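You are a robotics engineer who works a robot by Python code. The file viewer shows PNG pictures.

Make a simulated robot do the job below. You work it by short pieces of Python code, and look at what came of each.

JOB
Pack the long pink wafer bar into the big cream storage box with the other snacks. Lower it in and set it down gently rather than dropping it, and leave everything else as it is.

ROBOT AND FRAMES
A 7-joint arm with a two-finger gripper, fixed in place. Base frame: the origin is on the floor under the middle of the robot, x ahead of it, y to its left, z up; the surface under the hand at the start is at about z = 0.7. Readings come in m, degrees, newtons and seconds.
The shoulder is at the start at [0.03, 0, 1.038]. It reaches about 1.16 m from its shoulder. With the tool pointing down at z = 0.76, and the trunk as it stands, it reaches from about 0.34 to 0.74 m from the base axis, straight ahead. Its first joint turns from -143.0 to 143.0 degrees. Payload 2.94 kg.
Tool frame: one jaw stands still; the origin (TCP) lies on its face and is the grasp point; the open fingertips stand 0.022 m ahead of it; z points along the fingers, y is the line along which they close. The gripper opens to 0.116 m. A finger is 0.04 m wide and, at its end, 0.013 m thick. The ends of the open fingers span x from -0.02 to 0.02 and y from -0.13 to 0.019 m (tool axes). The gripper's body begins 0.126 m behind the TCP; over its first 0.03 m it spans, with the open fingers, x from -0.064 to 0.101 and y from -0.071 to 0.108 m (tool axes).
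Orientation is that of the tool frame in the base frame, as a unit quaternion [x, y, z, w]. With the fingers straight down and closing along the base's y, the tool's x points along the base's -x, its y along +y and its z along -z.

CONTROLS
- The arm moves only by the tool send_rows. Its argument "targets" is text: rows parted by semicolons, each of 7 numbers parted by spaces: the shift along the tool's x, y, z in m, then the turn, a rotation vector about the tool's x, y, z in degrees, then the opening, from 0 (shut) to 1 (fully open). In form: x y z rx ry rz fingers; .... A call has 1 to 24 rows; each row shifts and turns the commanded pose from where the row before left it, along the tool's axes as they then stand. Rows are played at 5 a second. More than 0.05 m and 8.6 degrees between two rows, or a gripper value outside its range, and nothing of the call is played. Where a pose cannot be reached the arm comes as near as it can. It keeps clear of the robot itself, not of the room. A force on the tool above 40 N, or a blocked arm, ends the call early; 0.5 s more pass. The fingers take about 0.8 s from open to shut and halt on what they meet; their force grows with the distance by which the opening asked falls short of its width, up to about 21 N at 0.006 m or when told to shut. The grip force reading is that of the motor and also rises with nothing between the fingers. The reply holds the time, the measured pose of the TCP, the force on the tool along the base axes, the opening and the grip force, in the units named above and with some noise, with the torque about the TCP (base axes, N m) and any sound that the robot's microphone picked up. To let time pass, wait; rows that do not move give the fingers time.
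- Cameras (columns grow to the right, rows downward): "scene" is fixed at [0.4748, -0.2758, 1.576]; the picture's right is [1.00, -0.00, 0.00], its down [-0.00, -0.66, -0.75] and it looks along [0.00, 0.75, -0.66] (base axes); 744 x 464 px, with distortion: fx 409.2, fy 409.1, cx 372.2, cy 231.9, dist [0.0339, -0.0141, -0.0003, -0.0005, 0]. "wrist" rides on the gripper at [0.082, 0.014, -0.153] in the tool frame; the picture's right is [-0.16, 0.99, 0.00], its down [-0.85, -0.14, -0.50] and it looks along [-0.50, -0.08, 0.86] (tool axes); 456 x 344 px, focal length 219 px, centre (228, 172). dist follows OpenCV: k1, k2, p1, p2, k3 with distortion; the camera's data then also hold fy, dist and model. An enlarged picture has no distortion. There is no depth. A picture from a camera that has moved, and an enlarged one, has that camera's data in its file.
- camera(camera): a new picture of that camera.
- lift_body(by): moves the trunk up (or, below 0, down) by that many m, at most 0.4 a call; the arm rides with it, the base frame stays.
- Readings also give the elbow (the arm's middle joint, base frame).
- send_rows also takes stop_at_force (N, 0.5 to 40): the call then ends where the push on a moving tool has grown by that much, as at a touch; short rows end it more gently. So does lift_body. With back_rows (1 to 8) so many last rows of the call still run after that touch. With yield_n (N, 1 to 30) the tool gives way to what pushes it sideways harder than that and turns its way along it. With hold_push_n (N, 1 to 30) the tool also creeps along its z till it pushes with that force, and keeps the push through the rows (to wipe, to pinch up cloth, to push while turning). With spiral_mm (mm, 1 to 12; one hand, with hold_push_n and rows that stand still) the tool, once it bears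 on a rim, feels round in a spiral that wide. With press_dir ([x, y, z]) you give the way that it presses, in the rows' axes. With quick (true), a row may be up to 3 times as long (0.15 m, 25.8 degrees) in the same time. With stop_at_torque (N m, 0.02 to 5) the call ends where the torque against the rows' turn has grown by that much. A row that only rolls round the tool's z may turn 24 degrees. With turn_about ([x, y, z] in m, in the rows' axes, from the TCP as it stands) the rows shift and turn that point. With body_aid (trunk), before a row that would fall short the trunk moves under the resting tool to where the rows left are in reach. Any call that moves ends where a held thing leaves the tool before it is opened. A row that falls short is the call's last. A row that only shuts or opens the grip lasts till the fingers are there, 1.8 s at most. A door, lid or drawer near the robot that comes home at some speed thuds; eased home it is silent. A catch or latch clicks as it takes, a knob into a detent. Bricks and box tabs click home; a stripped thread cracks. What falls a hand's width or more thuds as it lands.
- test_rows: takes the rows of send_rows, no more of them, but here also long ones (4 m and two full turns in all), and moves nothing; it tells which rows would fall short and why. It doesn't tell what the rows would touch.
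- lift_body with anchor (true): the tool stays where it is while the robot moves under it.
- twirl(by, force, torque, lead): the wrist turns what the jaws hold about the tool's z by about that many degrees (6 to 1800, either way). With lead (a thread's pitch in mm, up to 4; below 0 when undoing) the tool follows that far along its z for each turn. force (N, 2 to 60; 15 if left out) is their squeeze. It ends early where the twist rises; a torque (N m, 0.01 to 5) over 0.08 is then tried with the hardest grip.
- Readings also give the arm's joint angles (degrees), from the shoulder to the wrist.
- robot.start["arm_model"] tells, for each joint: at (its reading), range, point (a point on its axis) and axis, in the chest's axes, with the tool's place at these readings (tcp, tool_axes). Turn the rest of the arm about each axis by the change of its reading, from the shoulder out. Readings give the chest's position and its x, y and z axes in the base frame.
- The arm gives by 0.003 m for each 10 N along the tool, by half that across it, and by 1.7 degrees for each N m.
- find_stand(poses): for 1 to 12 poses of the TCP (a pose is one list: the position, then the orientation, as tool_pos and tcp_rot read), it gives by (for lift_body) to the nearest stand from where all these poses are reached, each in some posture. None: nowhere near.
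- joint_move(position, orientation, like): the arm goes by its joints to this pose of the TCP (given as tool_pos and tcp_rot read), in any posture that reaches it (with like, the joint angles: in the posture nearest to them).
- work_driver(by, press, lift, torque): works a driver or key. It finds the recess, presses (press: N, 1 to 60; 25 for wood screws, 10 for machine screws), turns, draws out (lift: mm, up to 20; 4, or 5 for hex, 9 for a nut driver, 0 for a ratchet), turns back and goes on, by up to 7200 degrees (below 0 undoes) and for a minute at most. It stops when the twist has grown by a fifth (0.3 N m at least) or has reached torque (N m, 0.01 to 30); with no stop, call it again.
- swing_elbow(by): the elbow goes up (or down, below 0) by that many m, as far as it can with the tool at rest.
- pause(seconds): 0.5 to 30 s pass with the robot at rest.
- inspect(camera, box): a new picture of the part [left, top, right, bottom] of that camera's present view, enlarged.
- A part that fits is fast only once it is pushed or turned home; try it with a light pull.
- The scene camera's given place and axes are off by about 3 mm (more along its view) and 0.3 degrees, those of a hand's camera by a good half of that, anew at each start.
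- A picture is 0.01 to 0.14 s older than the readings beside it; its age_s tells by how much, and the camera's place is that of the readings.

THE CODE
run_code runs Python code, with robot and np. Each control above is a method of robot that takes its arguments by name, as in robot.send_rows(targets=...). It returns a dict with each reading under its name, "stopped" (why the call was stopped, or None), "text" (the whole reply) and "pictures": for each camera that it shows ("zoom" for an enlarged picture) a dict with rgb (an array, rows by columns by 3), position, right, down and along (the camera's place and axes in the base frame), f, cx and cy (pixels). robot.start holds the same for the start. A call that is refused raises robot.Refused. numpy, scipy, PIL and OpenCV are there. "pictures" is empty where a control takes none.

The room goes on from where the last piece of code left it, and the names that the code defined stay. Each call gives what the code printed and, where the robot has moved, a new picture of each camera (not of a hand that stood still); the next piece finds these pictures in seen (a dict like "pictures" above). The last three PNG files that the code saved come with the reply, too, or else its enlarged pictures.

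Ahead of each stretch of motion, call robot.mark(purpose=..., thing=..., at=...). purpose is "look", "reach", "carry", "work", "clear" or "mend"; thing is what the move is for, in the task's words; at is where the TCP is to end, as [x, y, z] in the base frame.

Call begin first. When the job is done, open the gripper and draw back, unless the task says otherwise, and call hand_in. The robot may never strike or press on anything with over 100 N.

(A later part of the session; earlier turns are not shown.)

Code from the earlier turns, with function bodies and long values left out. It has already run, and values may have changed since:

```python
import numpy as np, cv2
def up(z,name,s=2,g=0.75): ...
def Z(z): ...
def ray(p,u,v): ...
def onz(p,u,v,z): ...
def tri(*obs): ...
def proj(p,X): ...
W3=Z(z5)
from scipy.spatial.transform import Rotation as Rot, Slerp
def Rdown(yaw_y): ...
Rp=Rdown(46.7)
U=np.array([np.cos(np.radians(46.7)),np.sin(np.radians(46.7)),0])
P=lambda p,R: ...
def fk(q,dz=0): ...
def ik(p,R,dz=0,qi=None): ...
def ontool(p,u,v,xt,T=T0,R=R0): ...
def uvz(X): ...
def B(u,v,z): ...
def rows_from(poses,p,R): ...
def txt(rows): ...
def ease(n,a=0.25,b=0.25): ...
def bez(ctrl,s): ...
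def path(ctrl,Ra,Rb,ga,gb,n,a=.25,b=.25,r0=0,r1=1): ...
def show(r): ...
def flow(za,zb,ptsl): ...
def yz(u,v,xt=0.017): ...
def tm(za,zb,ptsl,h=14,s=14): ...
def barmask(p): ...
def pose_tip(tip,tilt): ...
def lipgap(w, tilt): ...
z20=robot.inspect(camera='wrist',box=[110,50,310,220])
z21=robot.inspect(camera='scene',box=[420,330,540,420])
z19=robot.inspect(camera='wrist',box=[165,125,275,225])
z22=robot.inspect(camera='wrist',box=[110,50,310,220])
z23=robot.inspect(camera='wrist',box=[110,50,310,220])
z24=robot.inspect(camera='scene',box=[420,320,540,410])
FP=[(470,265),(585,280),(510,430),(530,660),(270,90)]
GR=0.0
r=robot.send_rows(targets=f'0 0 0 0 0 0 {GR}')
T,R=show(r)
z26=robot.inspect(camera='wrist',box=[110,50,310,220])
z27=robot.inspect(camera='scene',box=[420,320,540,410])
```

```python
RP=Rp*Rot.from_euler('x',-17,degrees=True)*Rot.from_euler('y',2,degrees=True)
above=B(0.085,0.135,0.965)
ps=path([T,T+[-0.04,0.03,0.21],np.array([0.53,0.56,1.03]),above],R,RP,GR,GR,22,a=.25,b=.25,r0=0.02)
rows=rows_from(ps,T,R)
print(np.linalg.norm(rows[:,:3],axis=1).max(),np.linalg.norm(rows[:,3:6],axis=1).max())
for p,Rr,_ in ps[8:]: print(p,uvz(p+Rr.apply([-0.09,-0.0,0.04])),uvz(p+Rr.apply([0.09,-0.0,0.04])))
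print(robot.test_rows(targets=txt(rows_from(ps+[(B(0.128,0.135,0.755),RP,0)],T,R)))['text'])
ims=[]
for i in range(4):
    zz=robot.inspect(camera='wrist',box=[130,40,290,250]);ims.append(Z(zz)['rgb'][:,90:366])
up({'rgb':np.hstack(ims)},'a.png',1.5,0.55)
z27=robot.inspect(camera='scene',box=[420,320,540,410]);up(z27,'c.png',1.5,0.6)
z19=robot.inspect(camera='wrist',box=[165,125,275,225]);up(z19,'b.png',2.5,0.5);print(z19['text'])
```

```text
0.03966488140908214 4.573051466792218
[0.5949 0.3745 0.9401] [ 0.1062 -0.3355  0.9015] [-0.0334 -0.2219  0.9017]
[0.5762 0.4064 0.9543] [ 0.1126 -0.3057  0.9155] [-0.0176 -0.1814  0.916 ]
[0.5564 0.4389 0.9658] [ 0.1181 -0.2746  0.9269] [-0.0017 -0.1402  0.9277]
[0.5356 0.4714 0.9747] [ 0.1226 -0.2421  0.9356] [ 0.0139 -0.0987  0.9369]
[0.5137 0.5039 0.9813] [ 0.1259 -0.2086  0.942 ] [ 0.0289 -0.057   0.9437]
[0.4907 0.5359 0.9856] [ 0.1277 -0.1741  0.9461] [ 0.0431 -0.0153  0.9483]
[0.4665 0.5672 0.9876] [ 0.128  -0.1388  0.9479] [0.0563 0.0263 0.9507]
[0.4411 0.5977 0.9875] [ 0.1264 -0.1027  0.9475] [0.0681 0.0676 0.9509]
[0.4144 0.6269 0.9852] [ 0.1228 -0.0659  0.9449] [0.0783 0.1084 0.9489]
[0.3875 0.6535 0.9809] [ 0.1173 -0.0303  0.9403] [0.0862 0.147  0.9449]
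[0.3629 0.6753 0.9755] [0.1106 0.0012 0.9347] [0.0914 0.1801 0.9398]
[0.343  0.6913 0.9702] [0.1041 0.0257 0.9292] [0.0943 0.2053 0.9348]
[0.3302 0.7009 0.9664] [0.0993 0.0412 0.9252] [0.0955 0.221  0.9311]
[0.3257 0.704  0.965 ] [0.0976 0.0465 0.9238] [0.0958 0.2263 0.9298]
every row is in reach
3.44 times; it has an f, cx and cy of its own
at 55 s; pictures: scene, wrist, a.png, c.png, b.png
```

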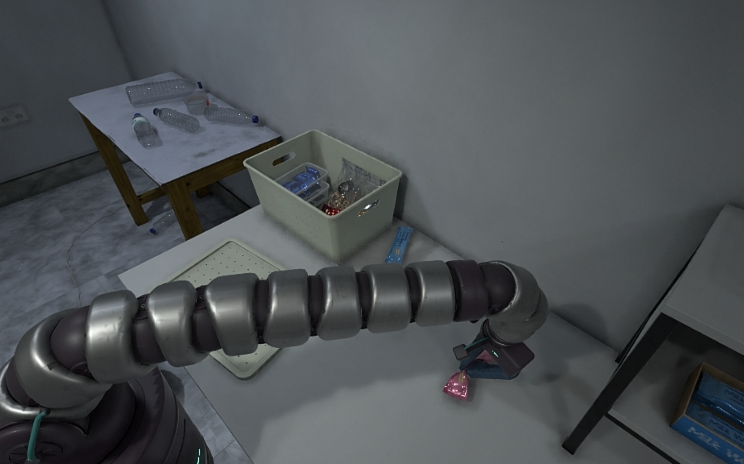

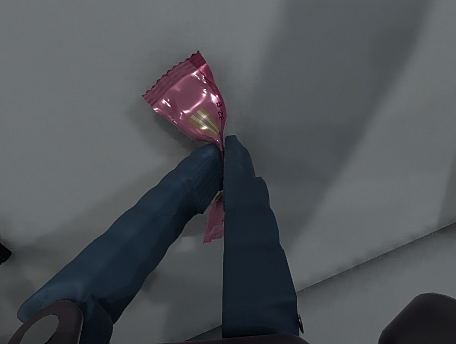

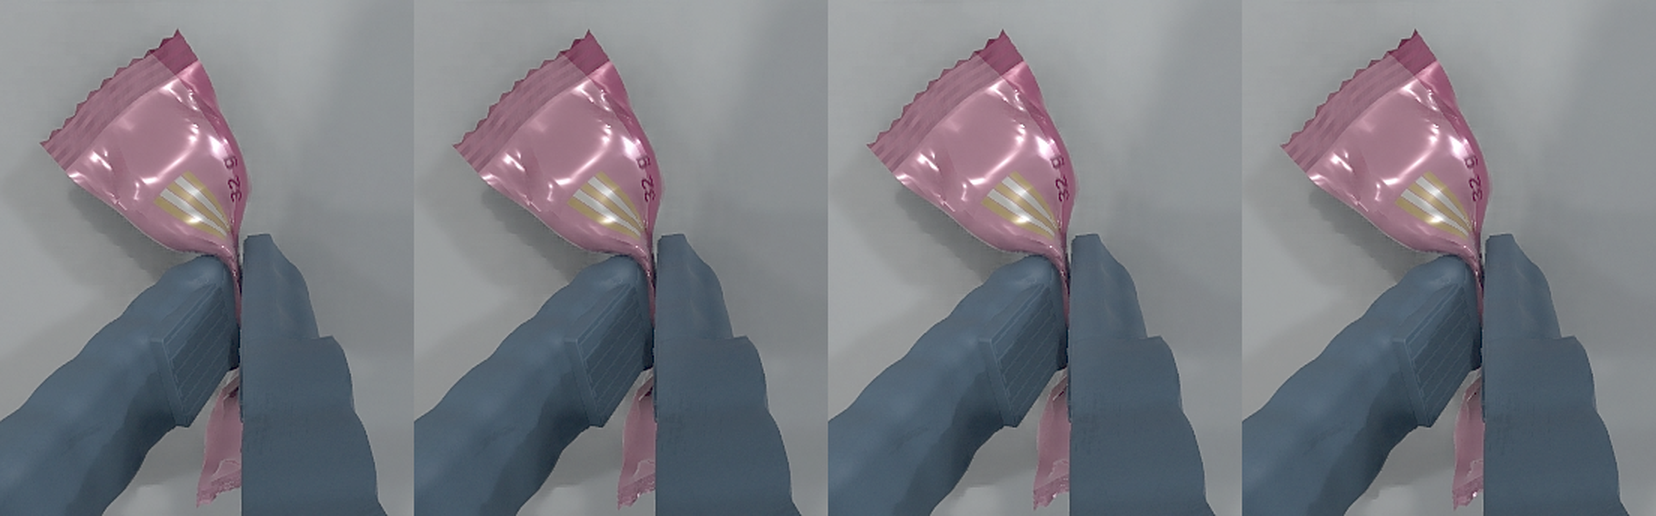

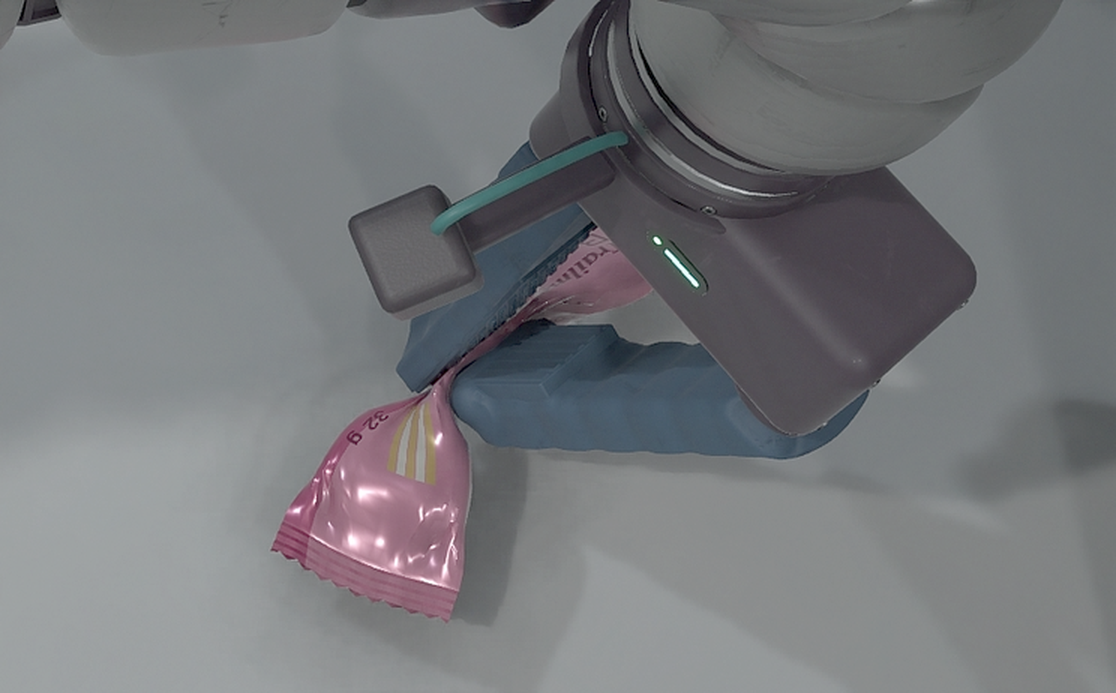

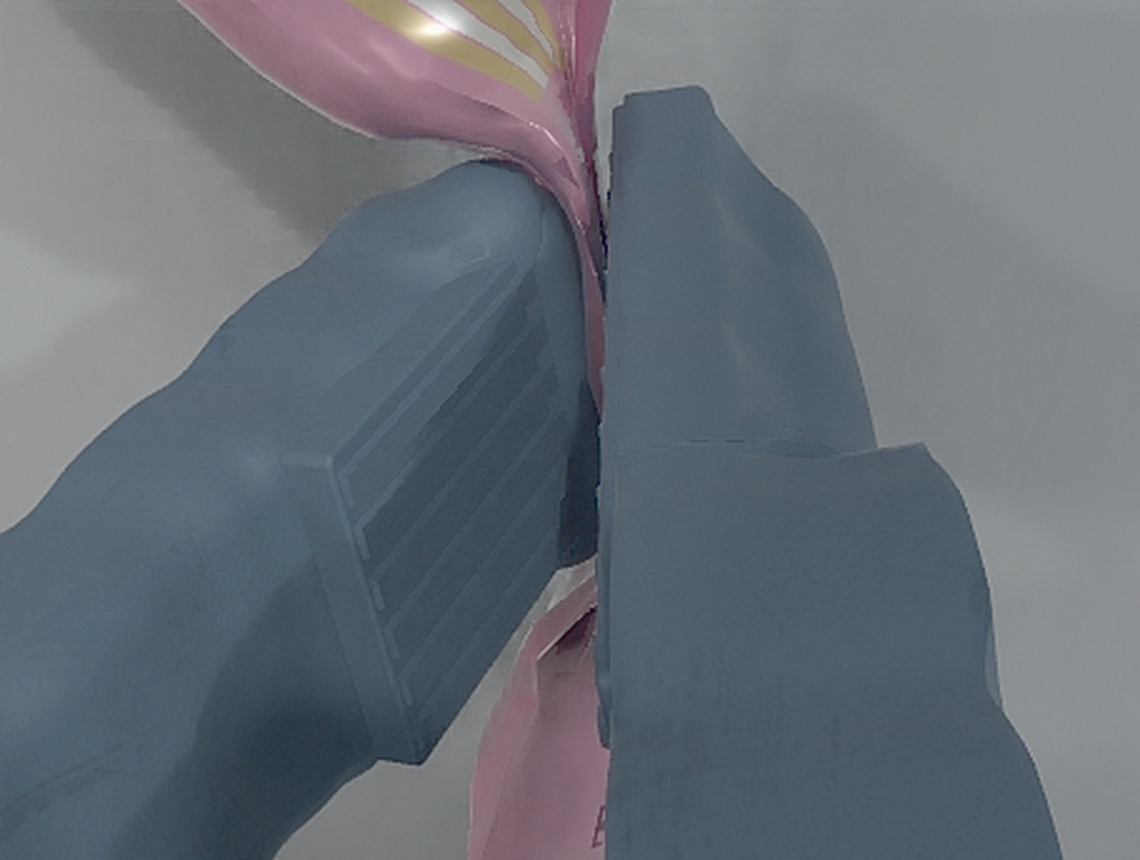

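```python
r=robot.send_rows(targets=txt(rows));T,R=show(r);print(r['text'])
z30=robot.inspect(camera='wrist',box=[60,0,380,240]);up(z30,'a.png',2.5,0.55)
z31=robot.inspect(camera='scene',box=[240,90,420,240]);up(z31,'b.png',1.5,0.6)
```

```text
{'stopped': None, 'time': 60.2, 'tool_pos': [0.3254, 0.7047, 0.9636], 'tcp_rot': [0.364, 0.919, 0.144, 0.038], 'wrist_force': [-0.8, -0.2, 0.5], 'torque': [-0.04, -0.01, -0.04], 'width': 0.0032, 'grip_force': 18.8, 'joint angles': [-50.4, 21.7, -12.3, 3.8, 4.1, 27.1, 117.5], 'elbow': [0.2049, 0.4114, 1.2745], 'trunk travel left (down, up)': [-0.117, 0.373]}
time: 60.2
tool_pos: [0.3254, 0.7047, 0.9636]
tcp_rot: [0.364, 0.919, 0.144, 0.038]
wrist_force: [-0.8, -0.2, 0.5]
torque: [-0.04, -0.01, -0.04]
width: 0.0032
grip_force: 18.8
joint angles: [-50.4, 21.7, -12.3, 3.8, 4.1, 27.1, 117.5]
elbow: [0.2049, 0.4114, 1.2745]
joints allow a turn about the tool's z of: [60.0, -290.0]
trunk travel left (down, up): [-0.117, 0.373]
chest position: [0.0013, 0.0028, 1.0238]
chest axes: [[1.0, 0.0, -0.0011], [0.0, 1.0, -0.0027], [0.0011, 0.0027, 1.0]]
at 61 s; pictures: scene, wrist, a.png, b.png
```

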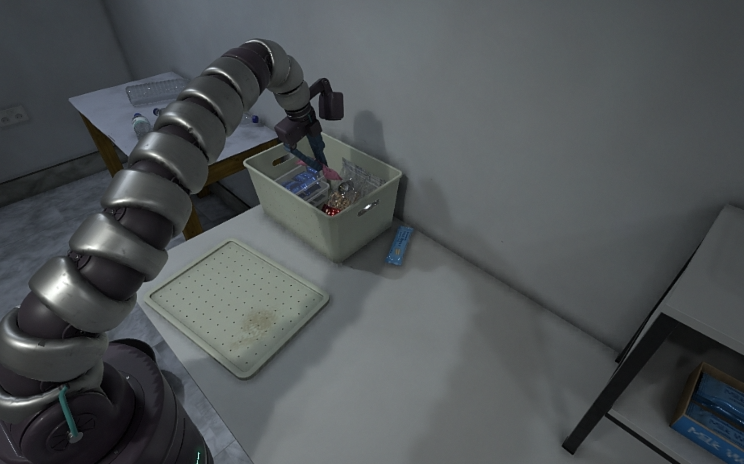

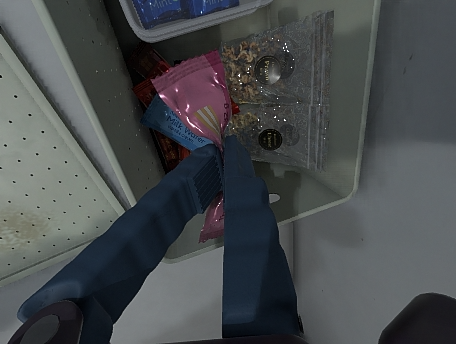

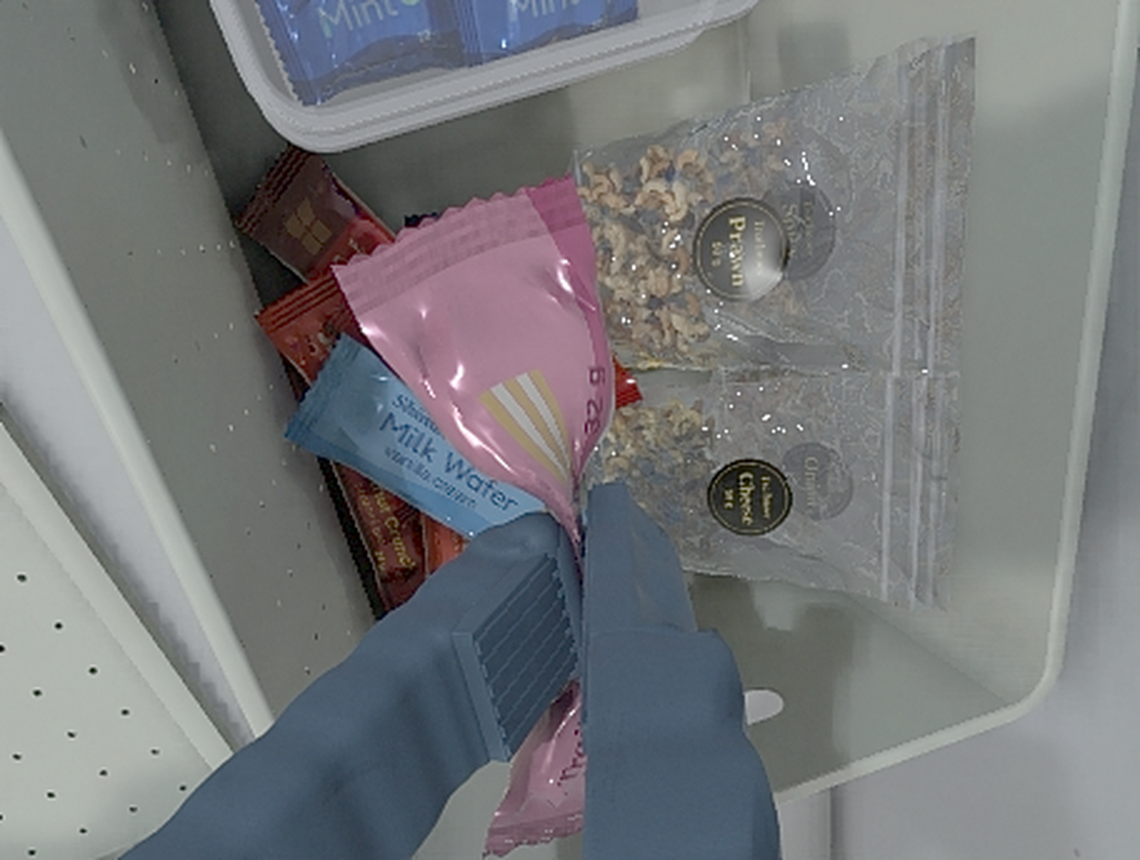

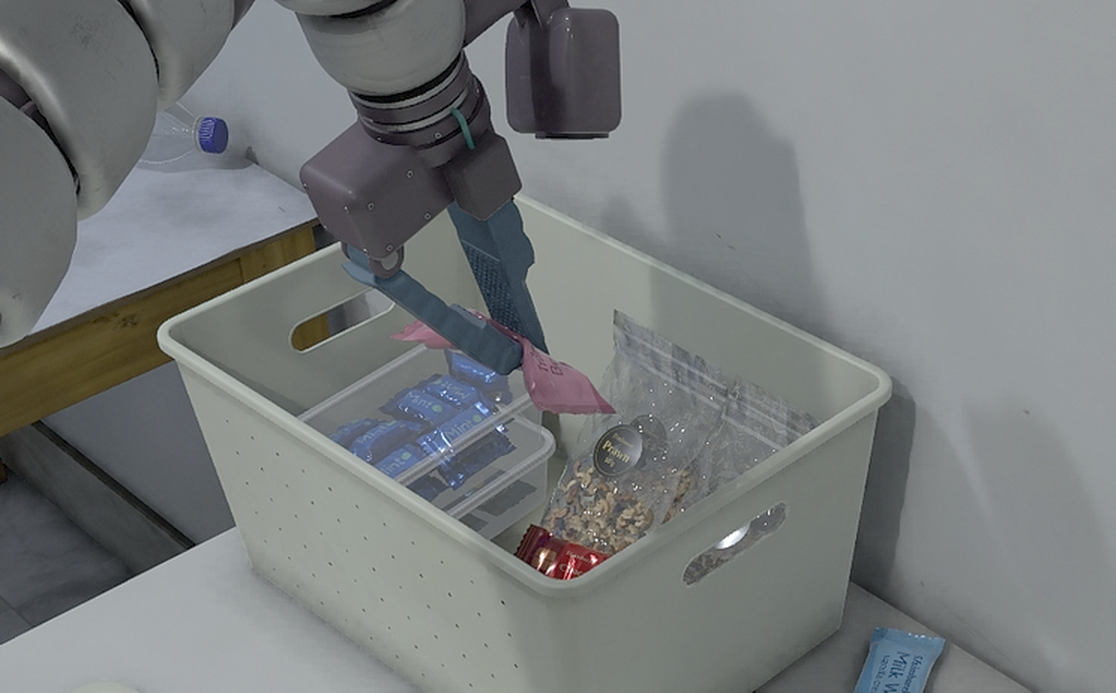

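```python
W30=Z(z30);S31=Z(z31)
for n,a,b in [('prawn',(742,249),(522,330)),('cheese',(750,497),(327,485)),('red corner',(641,401),(320,340)),('blue r',(508,501),(182,323)),('bag bottom corner',(575,150),(455,143)),('bag top',(974,38),(822,376))]:
    x,e=tri((W30,a[0]/2.5,a[1]/2.5),(W3,b[0]/2,b[1]/2));print(n,uvz(x),e)
for a in [(0,130),(130,420),(272,715),(1047,660),(1115,0),(900,748),(780,790)]:
    print('rim inner',uvz(onz(W30,a[0]/2.5,a[1]/2.5,0.894)))
for a in [(320,152),(500,100),(700,35)]:
    print('tub',uvz(onz(W30,a[0]/2.5,a[1]/2.5,0.806)))
for z in (0.72,0.735,0.75):
    a=onz(W30,285/2.5,437/2.5,z);b=onz(W30,342/2.5,333/2.5,z);print('blue end',z,np.linalg.norm(a-b),uvz(a),uvz(b))
for n,a,b in [('near L corner',(331,267),(390,337)),('far corner',(487,855),(555,413))]:
    x,e=tri((W30,a[0]/2.5,a[1]/2.5),(S31,b[0]/1.5,b[1]/1.5));print(n,uvz(x)-uvz(T),R.inv().apply(x-T),e)
for xt in (-0.07,-0.085): 
    q=ontool(S31,617/1.5,412/1.5,xt,T,R);print('far R corner',q,uvz(T+R.apply(q))-uvz(T))
for n,b,xt in [('block low corner',(372,256),-0.024),('block top corner',(345,200),-0.024),('finger heel',(343,265),0.017),('finger heel2',(365,283),-0.017)]:
    q=ontool(S31,b[0]/1.5,b[1]/1.5,xt,T,R);print(n,q,uvz(T+R.apply(q))-uvz(T))
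print(uvz(T))
```

```text
prawn [0.2076 0.1829 0.7916] [0.0001, 0.0001]
cheese [0.2031 0.0743 0.789 ] [0.0001, 0.0001]
red corner [0.1677 0.123  0.7508] [0.0011, 0.0011]
blue r [0.0926 0.0949 0.7655] [0.0002, 0.0002]
bag bottom corner [0.1654 0.2314 0.7153] [0.0003, 0.0003]
bag top [0.2566 0.235  0.8637] [0.0003, 0.0003]
rim inner [-0.0082  0.2455  0.894 ]
rim inner [-0.0086  0.1832  0.894 ]
rim inner [-0.0067  0.0917  0.894 ]
rim inner [0.2813 0.0127 0.894 ]
rim inner [0.2783 0.2352 0.894 ]
rim inner [ 0.2119 -0.0065  0.894 ]
rim inner [ 0.1573 -0.0064  0.894 ]
tub [0.0547 0.2397 0.806 ]
tub [0.117  0.2456 0.806 ]
tub [0.1912 0.2545 0.806 ]
blue end 0.72 0.05555121796938599 [0.002 0.138 0.72 ] [0.0414 0.1771 0.72  ]
blue end 0.735 0.05344114385051853 [0.004  0.1408 0.735 ] [0.0419 0.1785 0.735 ]
blue end 0.75 0.05133106973165095 [0.006  0.1436 0.75  ] [0.0424 0.1798 0.75  ]
near L corner [-0.0334  0.0722 -0.0172] [ 0.0717 -0.0372  0.0093] [0.0018, 0.0018]
far corner [-0.0345 -0.0741 -0.0084] [-0.0741 -0.0352 -0.0047] [0.0073, 0.0073]
far R corner [-0.07    0.0152  0.0405] [ 0.0269 -0.0686 -0.0367]
far R corner [-0.085   0.0061  0.0223] [ 0.0129 -0.0842 -0.0225]
block low corner [-0.024  -0.0672 -0.1341] [-0.1033 -0.0285  0.1076]
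block top corner [-0.024  -0.0678 -0.1737] [-0.1154 -0.0299  0.1453]
finger heel [ 0.017  -0.0665 -0.1056] [-0.0946  0.0135  0.082 ]
finger heel2 [-0.017  -0.0744 -0.1167] [-0.1051 -0.0208  0.0891]
[0.0852 0.1357 0.9636]
at 61 s; pictures: none, as the robot has not moved
```

```python
RP2=Rp*Rot.from_euler('x',-15,degrees=True)*Rot.from_euler('y',0,degrees=True)
low=B(0.115,0.133,0.808);fin=B(0.117,0.133,0.775)
ps=path([T,B(0.112,0.133,0.88),low],R,RP2,0,0,11,a=.3,b=.45)
t=robot.test_rows(targets=txt(rows_from(ps+[(fin,RP2,0)],T,R)))['text'];print(t)
if 'every row' in t:
    robot.mark(purpose='carry',thing='long pink wafer bar',at=[float(x) for x in B(0.117,0.133,0.78)])
    r=robot.send_rows(targets=txt(rows_from(ps,T,R)));T,R=show(r);print(uvz(T))
    z32=robot.inspect(camera='wrist',box=[40,10,400,290]);up(z32,'a.png',2.5,0.55)
    z33=robot.inspect(camera='scene',box=[240,110,420,240]);up(z33,'b.png',1.5,0.6)
```

```text
every row is in reach
{'stopped': None, 'time': 66.0, 'tool_pos': [0.3495, 0.7244, 0.8114], 'tcp_rot': [0.362, 0.923, 0.125, 0.046], 'wrist_force': [0.5, 0.3, -0.4], 'torque': [-0.02, 0.0, 0.01], 'width': 0.0032, 'grip_force': 18.5, 'joint angles': [-51.1, 28.6, -11.9, 0.6, -5.3, 25.9, 118.6], 'elbow': [0.2289, 0.4473, 1.1448], 'trunk travel left (down, up)': [-0.117, 0.373]}
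[0.1161 0.1317 0.8114]
at 66 s; pictures: scene, wrist, a.png, b.png
```

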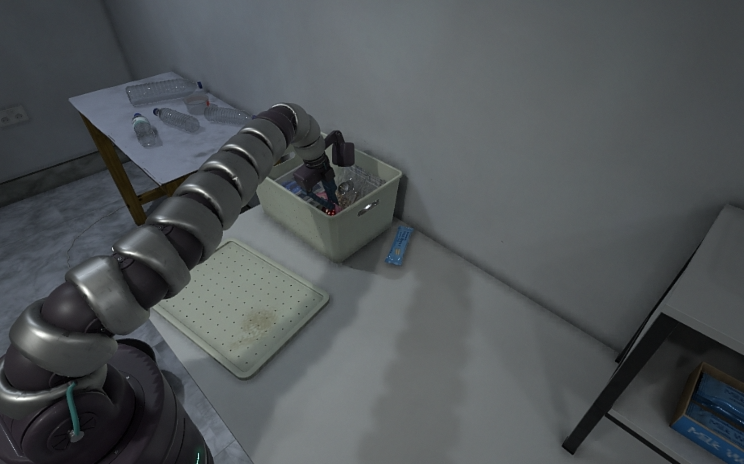

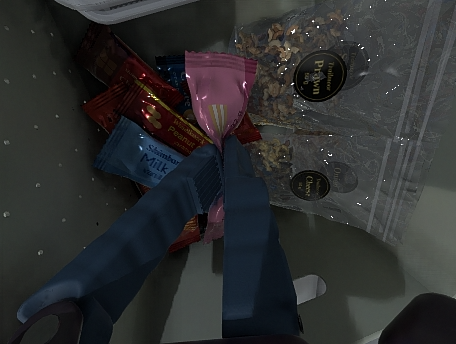

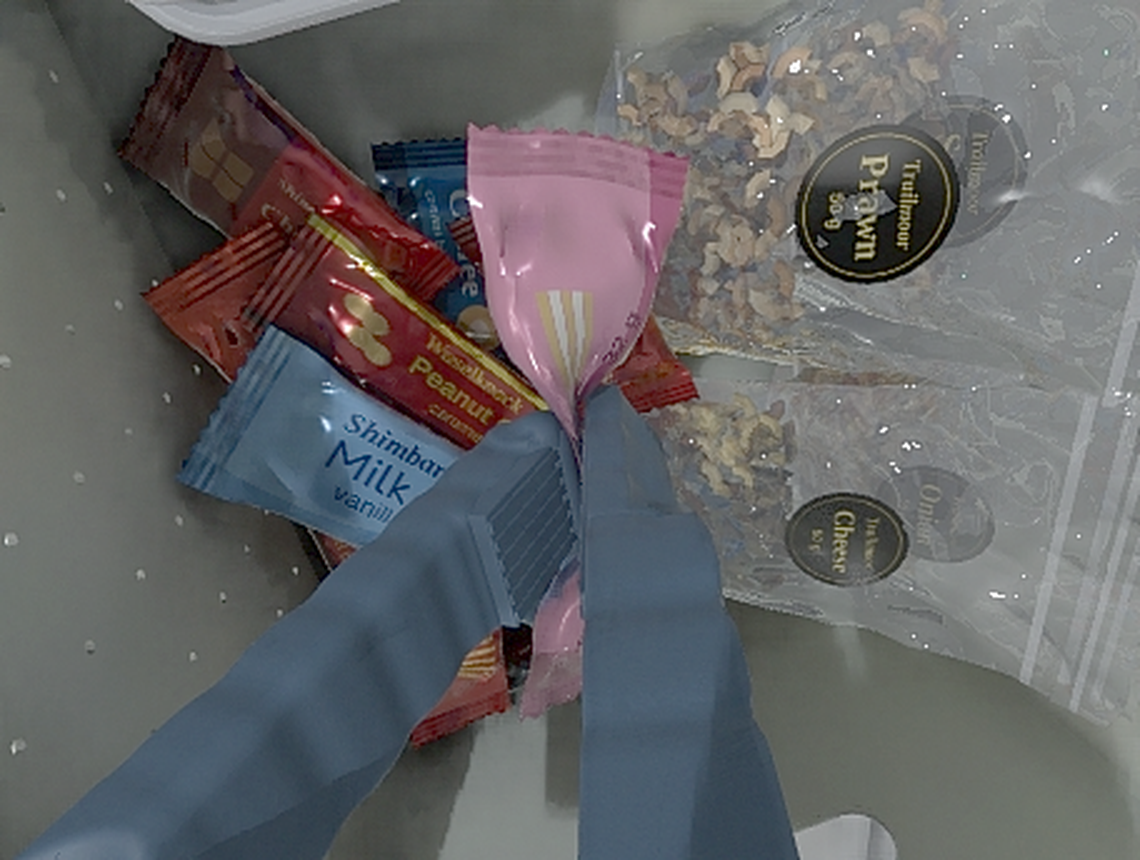

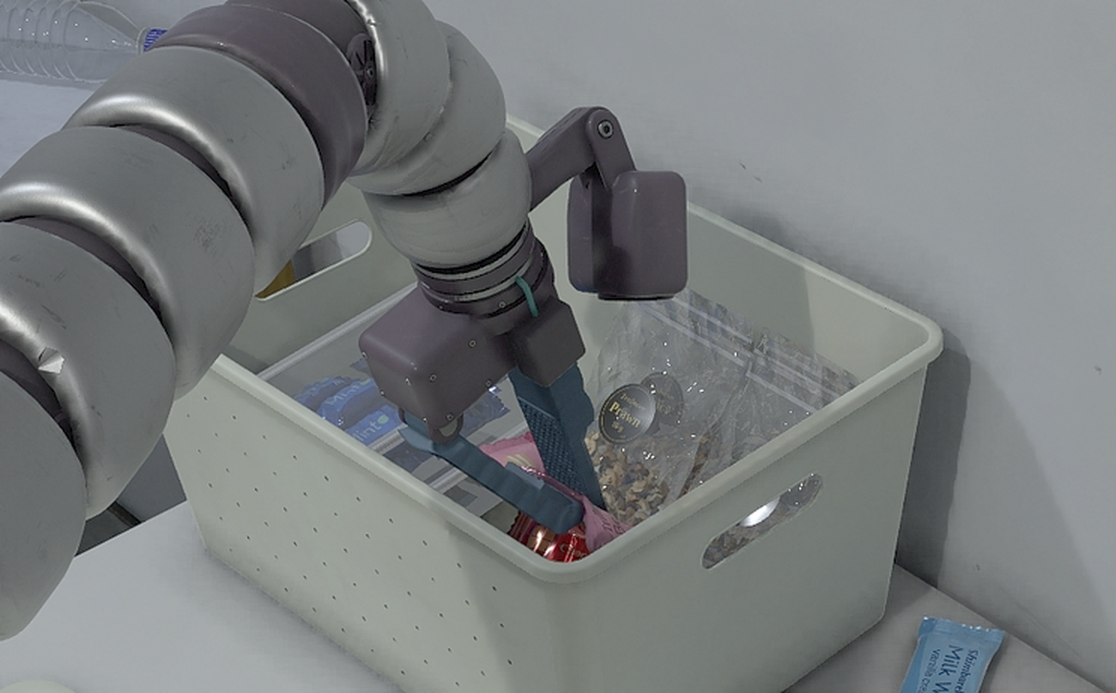

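```python
fin=B(0.115,0.133,0.7755)
r=robot.send_rows(targets=txt(rows_from(path([T,fin],R,R,0,0,10,a=.15,b=.4),T,R)),stop_at_force=2);T,R=show(r);print(uvz(T));print(r['text'])
z34=robot.inspect(camera='wrist',box=[40,10,400,290]);up(z34,'a.png',2.5,0.55)
z35=robot.inspect(camera='scene',box=[270,150,400,235]);up(z35,'b.png',1.5,0.6)
```

```text
{'stopped': None, 'time': 68.5, 'tool_pos': [0.3474, 0.7241, 0.7739], 'tcp_rot': [0.362, 0.923, 0.124, 0.047], 'wrist_force': [0.2, -0.6, -0.5], 'torque': [-0.07, -0.02, 0.02], 'width': 0.0032, 'grip_force': 19.0, 'joint angles': [-51.1, 29.3, -12.1, 1.3, -6.5, 24.3, 119.5], 'elbow': [0.2313, 0.4499, 1.1203], 'trunk travel left (down, up)': [-0.117, 0.373]}
[0.1144 0.133  0.7739]
time: 68.5
tool_pos: [0.3474, 0.7241, 0.7739]
tcp_rot: [0.362, 0.923, 0.124, 0.047]
wrist_force: [0.2, -0.6, -0.5]
torque: [-0.07, -0.02, 0.02]
width: 0.0032
grip_force: 19.0
joint angles: [-51.1, 29.3, -12.1, 1.3, -6.5, 24.3, 119.5]
elbow: [0.2313, 0.4499, 1.1203]
joints allow a turn about the tool's z of: [60.0, -290.0]
trunk travel left (down, up): [-0.117, 0.373]
chest position: [0.0015, 0.0029, 1.0238]
chest axes: [[1.0, 0.0, -0.0012], [0.0, 1.0, -0.0028], [0.0012, 0.0028, 1.0]]
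at 69 s; pictures: scene, wrist, a.png, b.png
```

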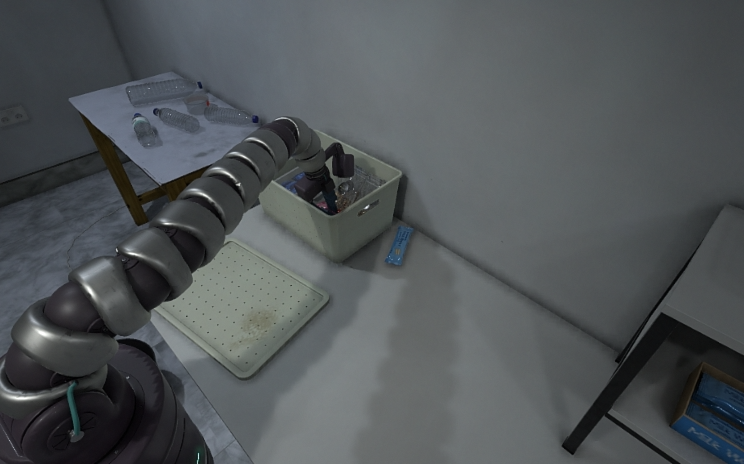

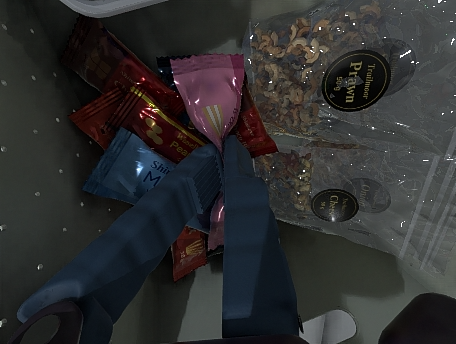

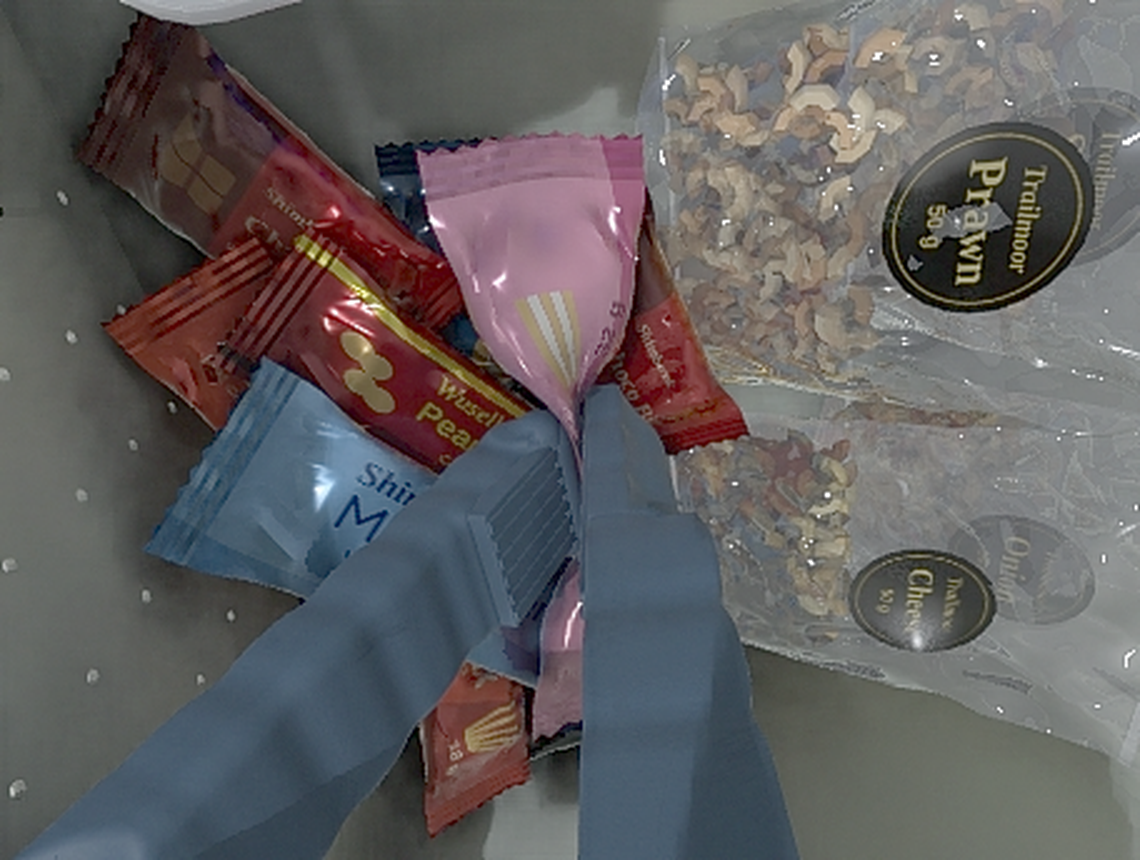

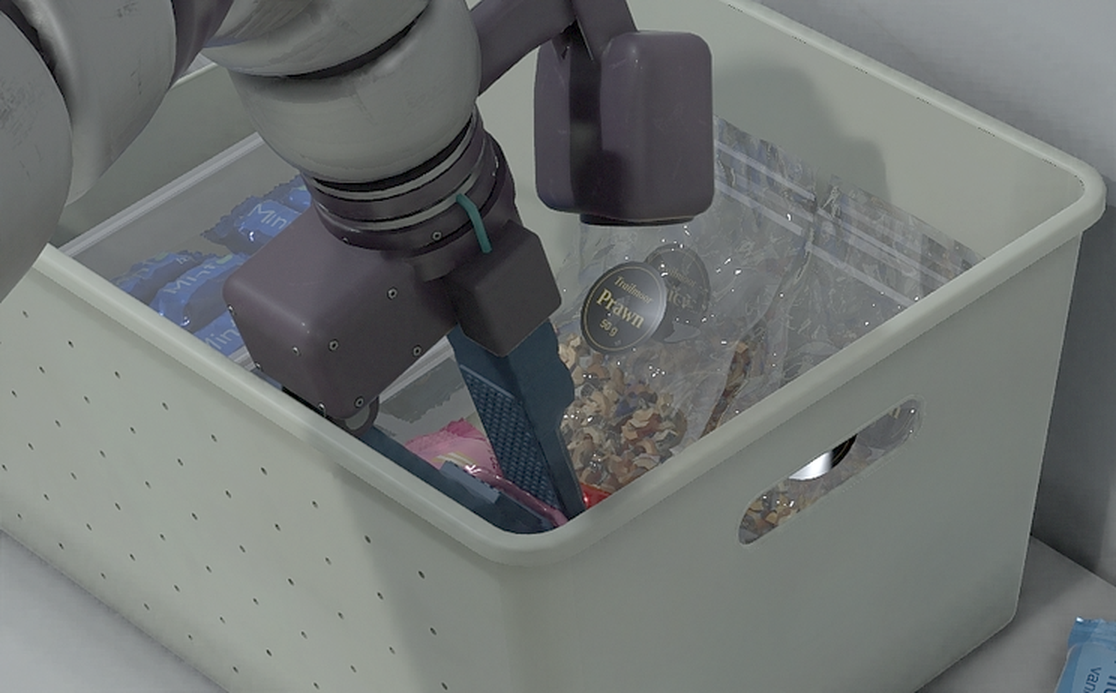

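```python
W32=Z(z32);W34=Z(z34)
for n,a,b in [('peanut icon',(365,330),(366,374)),('P',(419,368),(429,413)),('yellow end',(311,216),(299,240)),('blue corner',(272,325),(264,360)),('blue corner2',(178,481),(144,549)),('S',(354,423),(373,474)),('red corner',(699,397),(749,435)),('coffee corner',(372,143),(376,145)),('prawn',(877,203),(987,217)),('cheese',(847,539),(922,600))]:
    x,e=tri((W32,a[0]/2.5,a[1]/2.5),(W34,b[0]/2.5,b[1]/2.5));print(n,uvz(x),e)
print('red corner',uvz(tri((W34,749/2.5,435/2.5),(W3,160,170))[0]))
x,e=tri((W34,548/2.5,293/2.5),(Z(z35),450/1.5,455/1.5));print('pink logo',uvz(x),e)
x,e=tri((W34,643/2.5,135/2.5),(Z(z35),462/1.5,418/1.5));print('pink corner',uvz(x),e)
print('tip',uvz(T+R.apply([0,0,.022])))
```

```text
peanut icon [0.0697 0.1758 0.7777] [0.0004, 0.0004]
P [0.079  0.157  0.7572] [0.0006, 0.0006]
yellow end [0.0701 0.2062 0.8074] [0.0002, 0.0002]
blue corner [0.0386 0.1728 0.7281] [0.0005, 0.0005]
blue corner2 [0.0044 0.1423 0.7615] [0.0002, 0.0002]
S [0.0595 0.1479 0.7652] [0.0021, 0.0021]
red corner [0.1774 0.1134 0.7321] [0.0001, 0.0001]
coffee corner [0.0822 0.2183 0.6359] [0.0001, 0.0001]
prawn [0.2157 0.1801 0.7837] [0.0, 0.0]
cheese [0.2117 0.0643 0.7802] [0.0001, 0.0001]
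red corner [0.168  0.1237 0.7506]
pink logo [0.1144 0.1812 0.7701] [0.0024, 0.0024]
pink corner [0.1448 0.2088 0.7572] [0.0018, 0.0018]
tip [0.1202 0.1331 0.7527]
at 69 s; pictures: none, as the robot has not moved
```

```python
r=robot.send_rows(targets=txt(rows_from(path([T,T+[0,0,-0.004]],R,R,0,0,2,a=0,b=0),T,R)),stop_at_force=1.5);T,R=show(r);print(uvz(T))
ps=[(T+U*du+[0,0,dz],R,gq) for du,dz,gq in [(0.001,0,0.06),(0.003,0.001,0.12),(0.006,0.003,0.18),(0.009,0.006,0.24),(0.012,0.010,0.30),(0.013,0.013,0.35)]]
t=robot.test_rows(targets=txt(rows_from(ps,T,R)))['text'];print(t)
if 'every row' in t:
    robot.mark(purpose='clear',thing='long pink wafer bar',at=[float(x) for x in B(0.07,0.133,1.0)])
    r=robot.send_rows(targets=txt(rows_from(ps,T,R)));T,R=show(r);print(uvz(T));print(r['text'])
z36=robot.inspect(camera='wrist',box=[40,10,400,290]);up(z36,'a.png',2.5,0.55)
z37=robot.inspect(camera='scene',box=[270,150,400,235]);up(z37,'b.png',1.5,0.6)
```

```text
{'stopped': None, 'time': 69.4, 'tool_pos': [0.3487, 0.726, 0.7708], 'tcp_rot': [0.362, 0.923, 0.124, 0.047], 'wrist_force': [-0.2, 0.2, -0.4], 'torque': [-0.01, 0.01, 0.01], 'width': 0.0032, 'grip_force': 19.0, 'joint angles': [-51.2, 29.5, -12.0, 1.2, -6.7, 24.3, 119.4], 'elbow': [0.2314, 0.4493, 1.119], 'trunk travel left (down, up)': [-0.117, 0.373]}
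[0.1167 0.1334 0.7708]
every row is in reach
{'stopped': None, 'time': 71.9, 'tool_pos': [0.3559, 0.7339, 0.7833], 'tcp_rot': [0.367, 0.921, 0.123, 0.047], 'wrist_force': [-0.2, -0.8, 0.3], 'torque': [0.03, -0.03, 0.02], 'width': 0.0408, 'grip_force': 0.1, 'joint angles': [-53.5, 31.7, -10.3, -3.0, -8.6, 27.9, 117.3], 'elbow': [0.232, 0.4533, 1.0968], 'trunk travel left (down, up)': [-0.117, 0.373]}
[0.1274 0.1335 0.7833]
time: 71.9
tool_pos: [0.3559, 0.7339, 0.7833]
tcp_rot: [0.367, 0.921, 0.123, 0.047]
wrist_force: [-0.2, -0.8, 0.3]
torque: [0.03, -0.03, 0.02]
width: 0.0408
grip_force: 0.1
joint angles: [-53.5, 31.7, -10.3, -3.0, -8.6, 27.9, 117.3]
elbow: [0.232, 0.4533, 1.0968]
joints allow a turn about the tool's z of: [60.0, -280.0]
trunk travel left (down, up): [-0.117, 0.373]
chest position: [0.0015, 0.0028, 1.0238]
chest axes: [[1.0, 0.0, -0.0013], [0.0, 1.0, -0.0028], [0.0013, 0.0028, 1.0]]
at 72 s; pictures: scene, wrist, a.png, b.png
```

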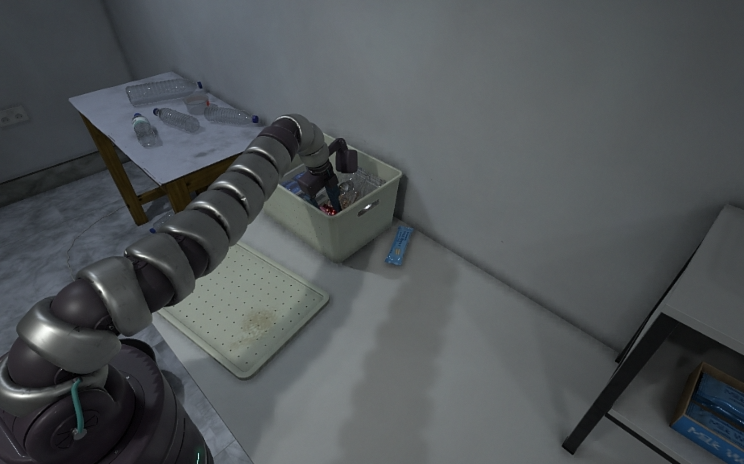

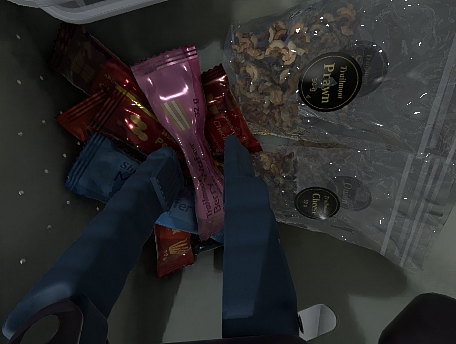

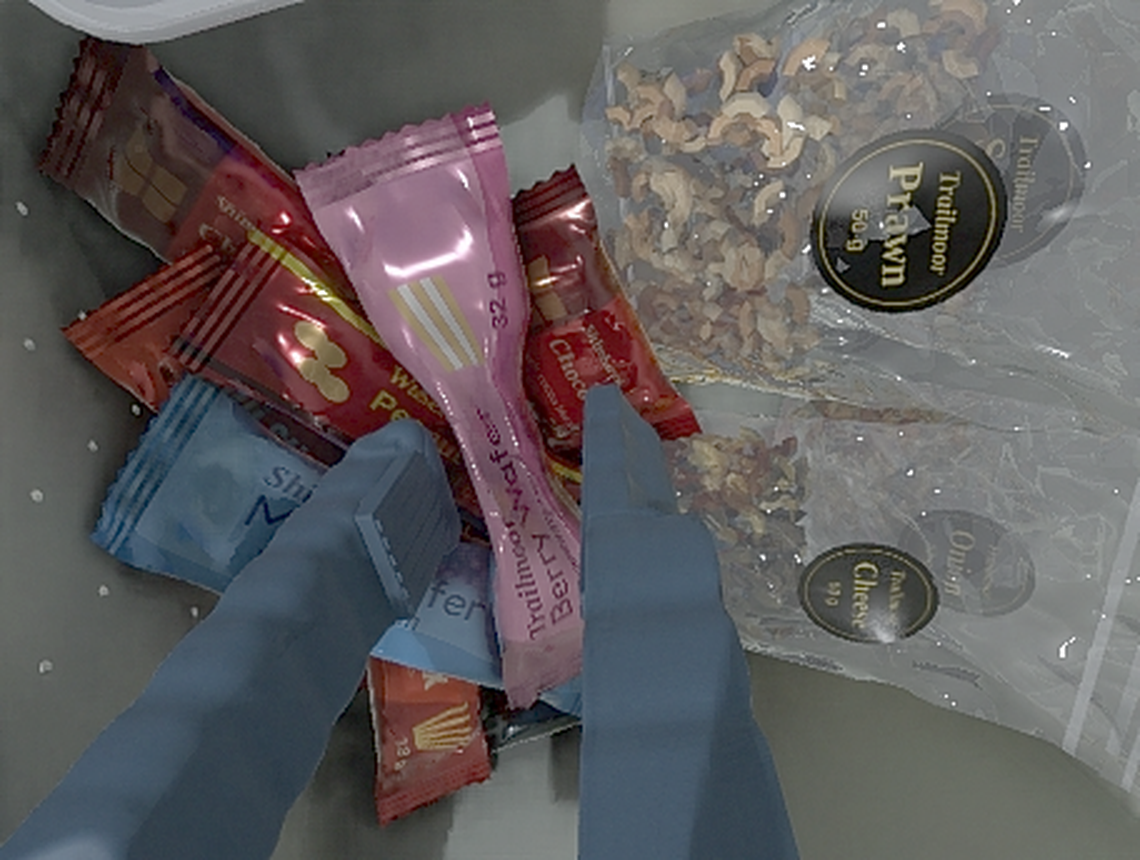

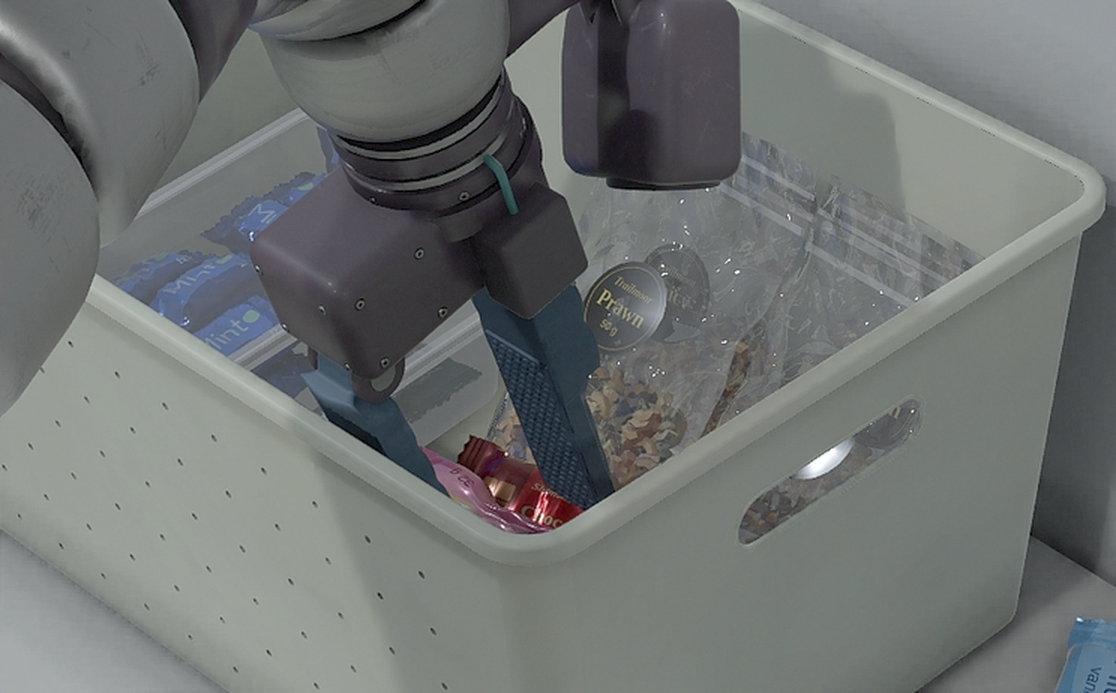

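```python
end=B(0.05,0.133,1.03)
ps=path([T,B(0.115,0.133,0.88),B(0.09,0.133,0.96),end],R,RP2,0.35,0.35,14,a=.45,b=.3)
ps=[(p,Rr,float(np.interp(p[2],[0.94,1.025],[0.35,1.0]))) for p,Rr,_ in ps]
t=robot.test_rows(targets=txt(rows_from(ps,T,R)))['text'];print(t)
if 'every row' in t:
    robot.mark(purpose='clear',thing='long pink wafer bar',at=[float(x) for x in end])
    r=robot.send_rows(targets=txt(rows_from(ps,T,R)));T,R=show(r);print(r['text'])
z38=robot.inspect(camera='wrist',box=[120,10,350,190]);up(z38,'a.png',2.5,0.55)
z39=robot.inspect(camera='scene',box=[230,110,430,280]);up(z39,'b.png',1.5,0.6)
```

```text
every row is in reach
{'stopped': None, 'time': 75.2, 'tool_pos': [0.3024, 0.6776, 1.031], 'tcp_rot': [0.364, 0.922, 0.121, 0.049], 'wrist_force': [-1.0, 0.4, 0.0], 'torque': [-0.06, -0.03, 0.0], 'width': 0.1155, 'grip_force': 0.1, 'joint angles': [-49.6, 20.4, -13.2, 1.8, 5.3, 31.8, 118.7], 'elbow': [0.1898, 0.396, 1.3101], 'trunk travel left (down, up)': [-0.117, 0.373]}
time: 75.2
tool_pos: [0.3024, 0.6776, 1.031]
tcp_rot: [0.364, 0.922, 0.121, 0.049]
wrist_force: [-1.0, 0.4, 0.0]
torque: [-0.06, -0.03, 0.0]
width: 0.1155
grip_force: 0.1
joint angles: [-49.6, 20.4, -13.2, 1.8, 5.3, 31.8, 118.7]
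elbow: [0.1898, 0.396, 1.3101]
joints allow a turn about the tool's z of: [70.0, -290.0]
trunk travel left (down, up): [-0.117, 0.373]
chest position: [0.0013, 0.0025, 1.0241]
chest axes: [[1.0, 0.0, -0.001], [0.0, 1.0, -0.0025], [0.001, 0.0025, 1.0]]
at 75 s; pictures: scene, wrist, a.png, b.png
```

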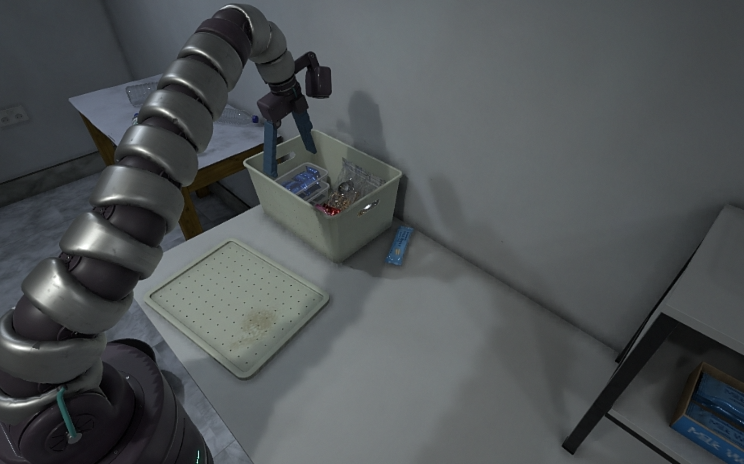

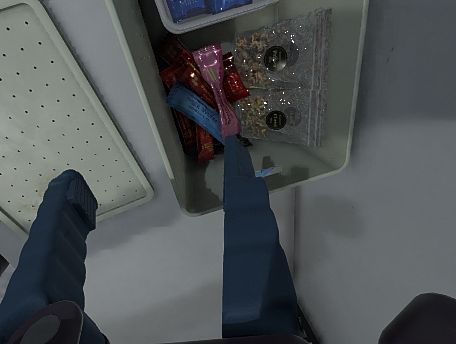

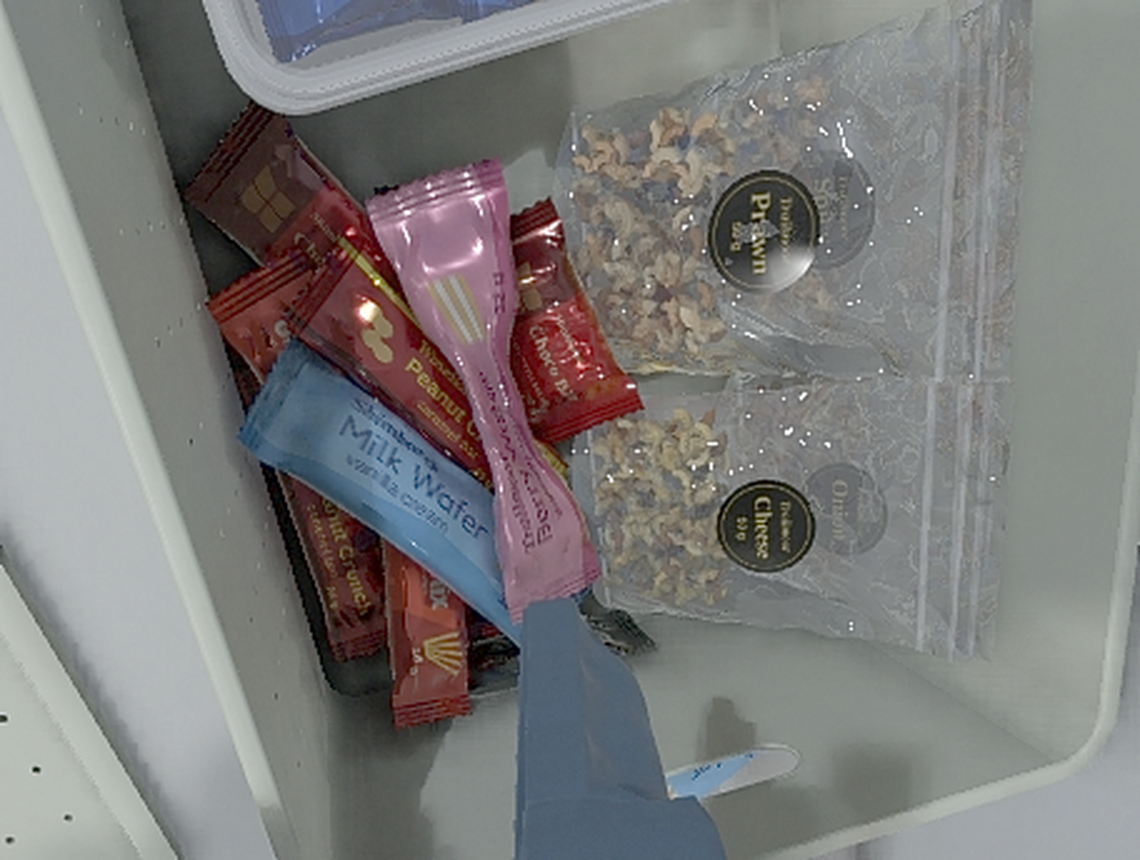

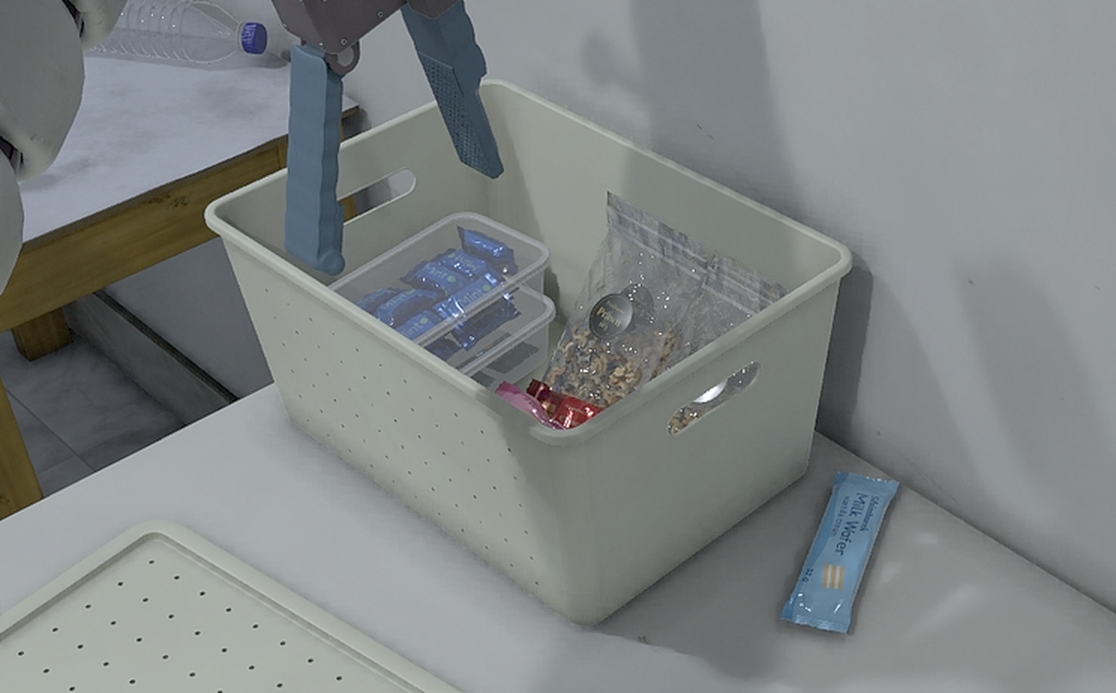

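```python
r=robot.pause(seconds=3);show(r)
z40=robot.inspect(camera='wrist',box=[120,10,350,190]);up(z40,'a.png',2.5,0.55)
```

```text
{'stopped': None, 'time': 78.2, 'tool_pos': [0.3023, 0.6775, 1.0306], 'tcp_rot': [0.364, 0.922, 0.12, 0.05], 'wrist_force': [-0.1, 0.1, 0.6], 'torque': [-0.01, -0.01, 0.03], 'width': 0.1155, 'grip_force': 0.0, 'joint angles': [-49.6, 20.5, -13.1, 1.8, 5.3, 31.8, 118.7], 'elbow': [0.1898, 0.396, 1.3101], 'trunk travel left (down, up)': [-0.117, 0.373]}
at 78 s; pictures: scene, wrist, a.png
```

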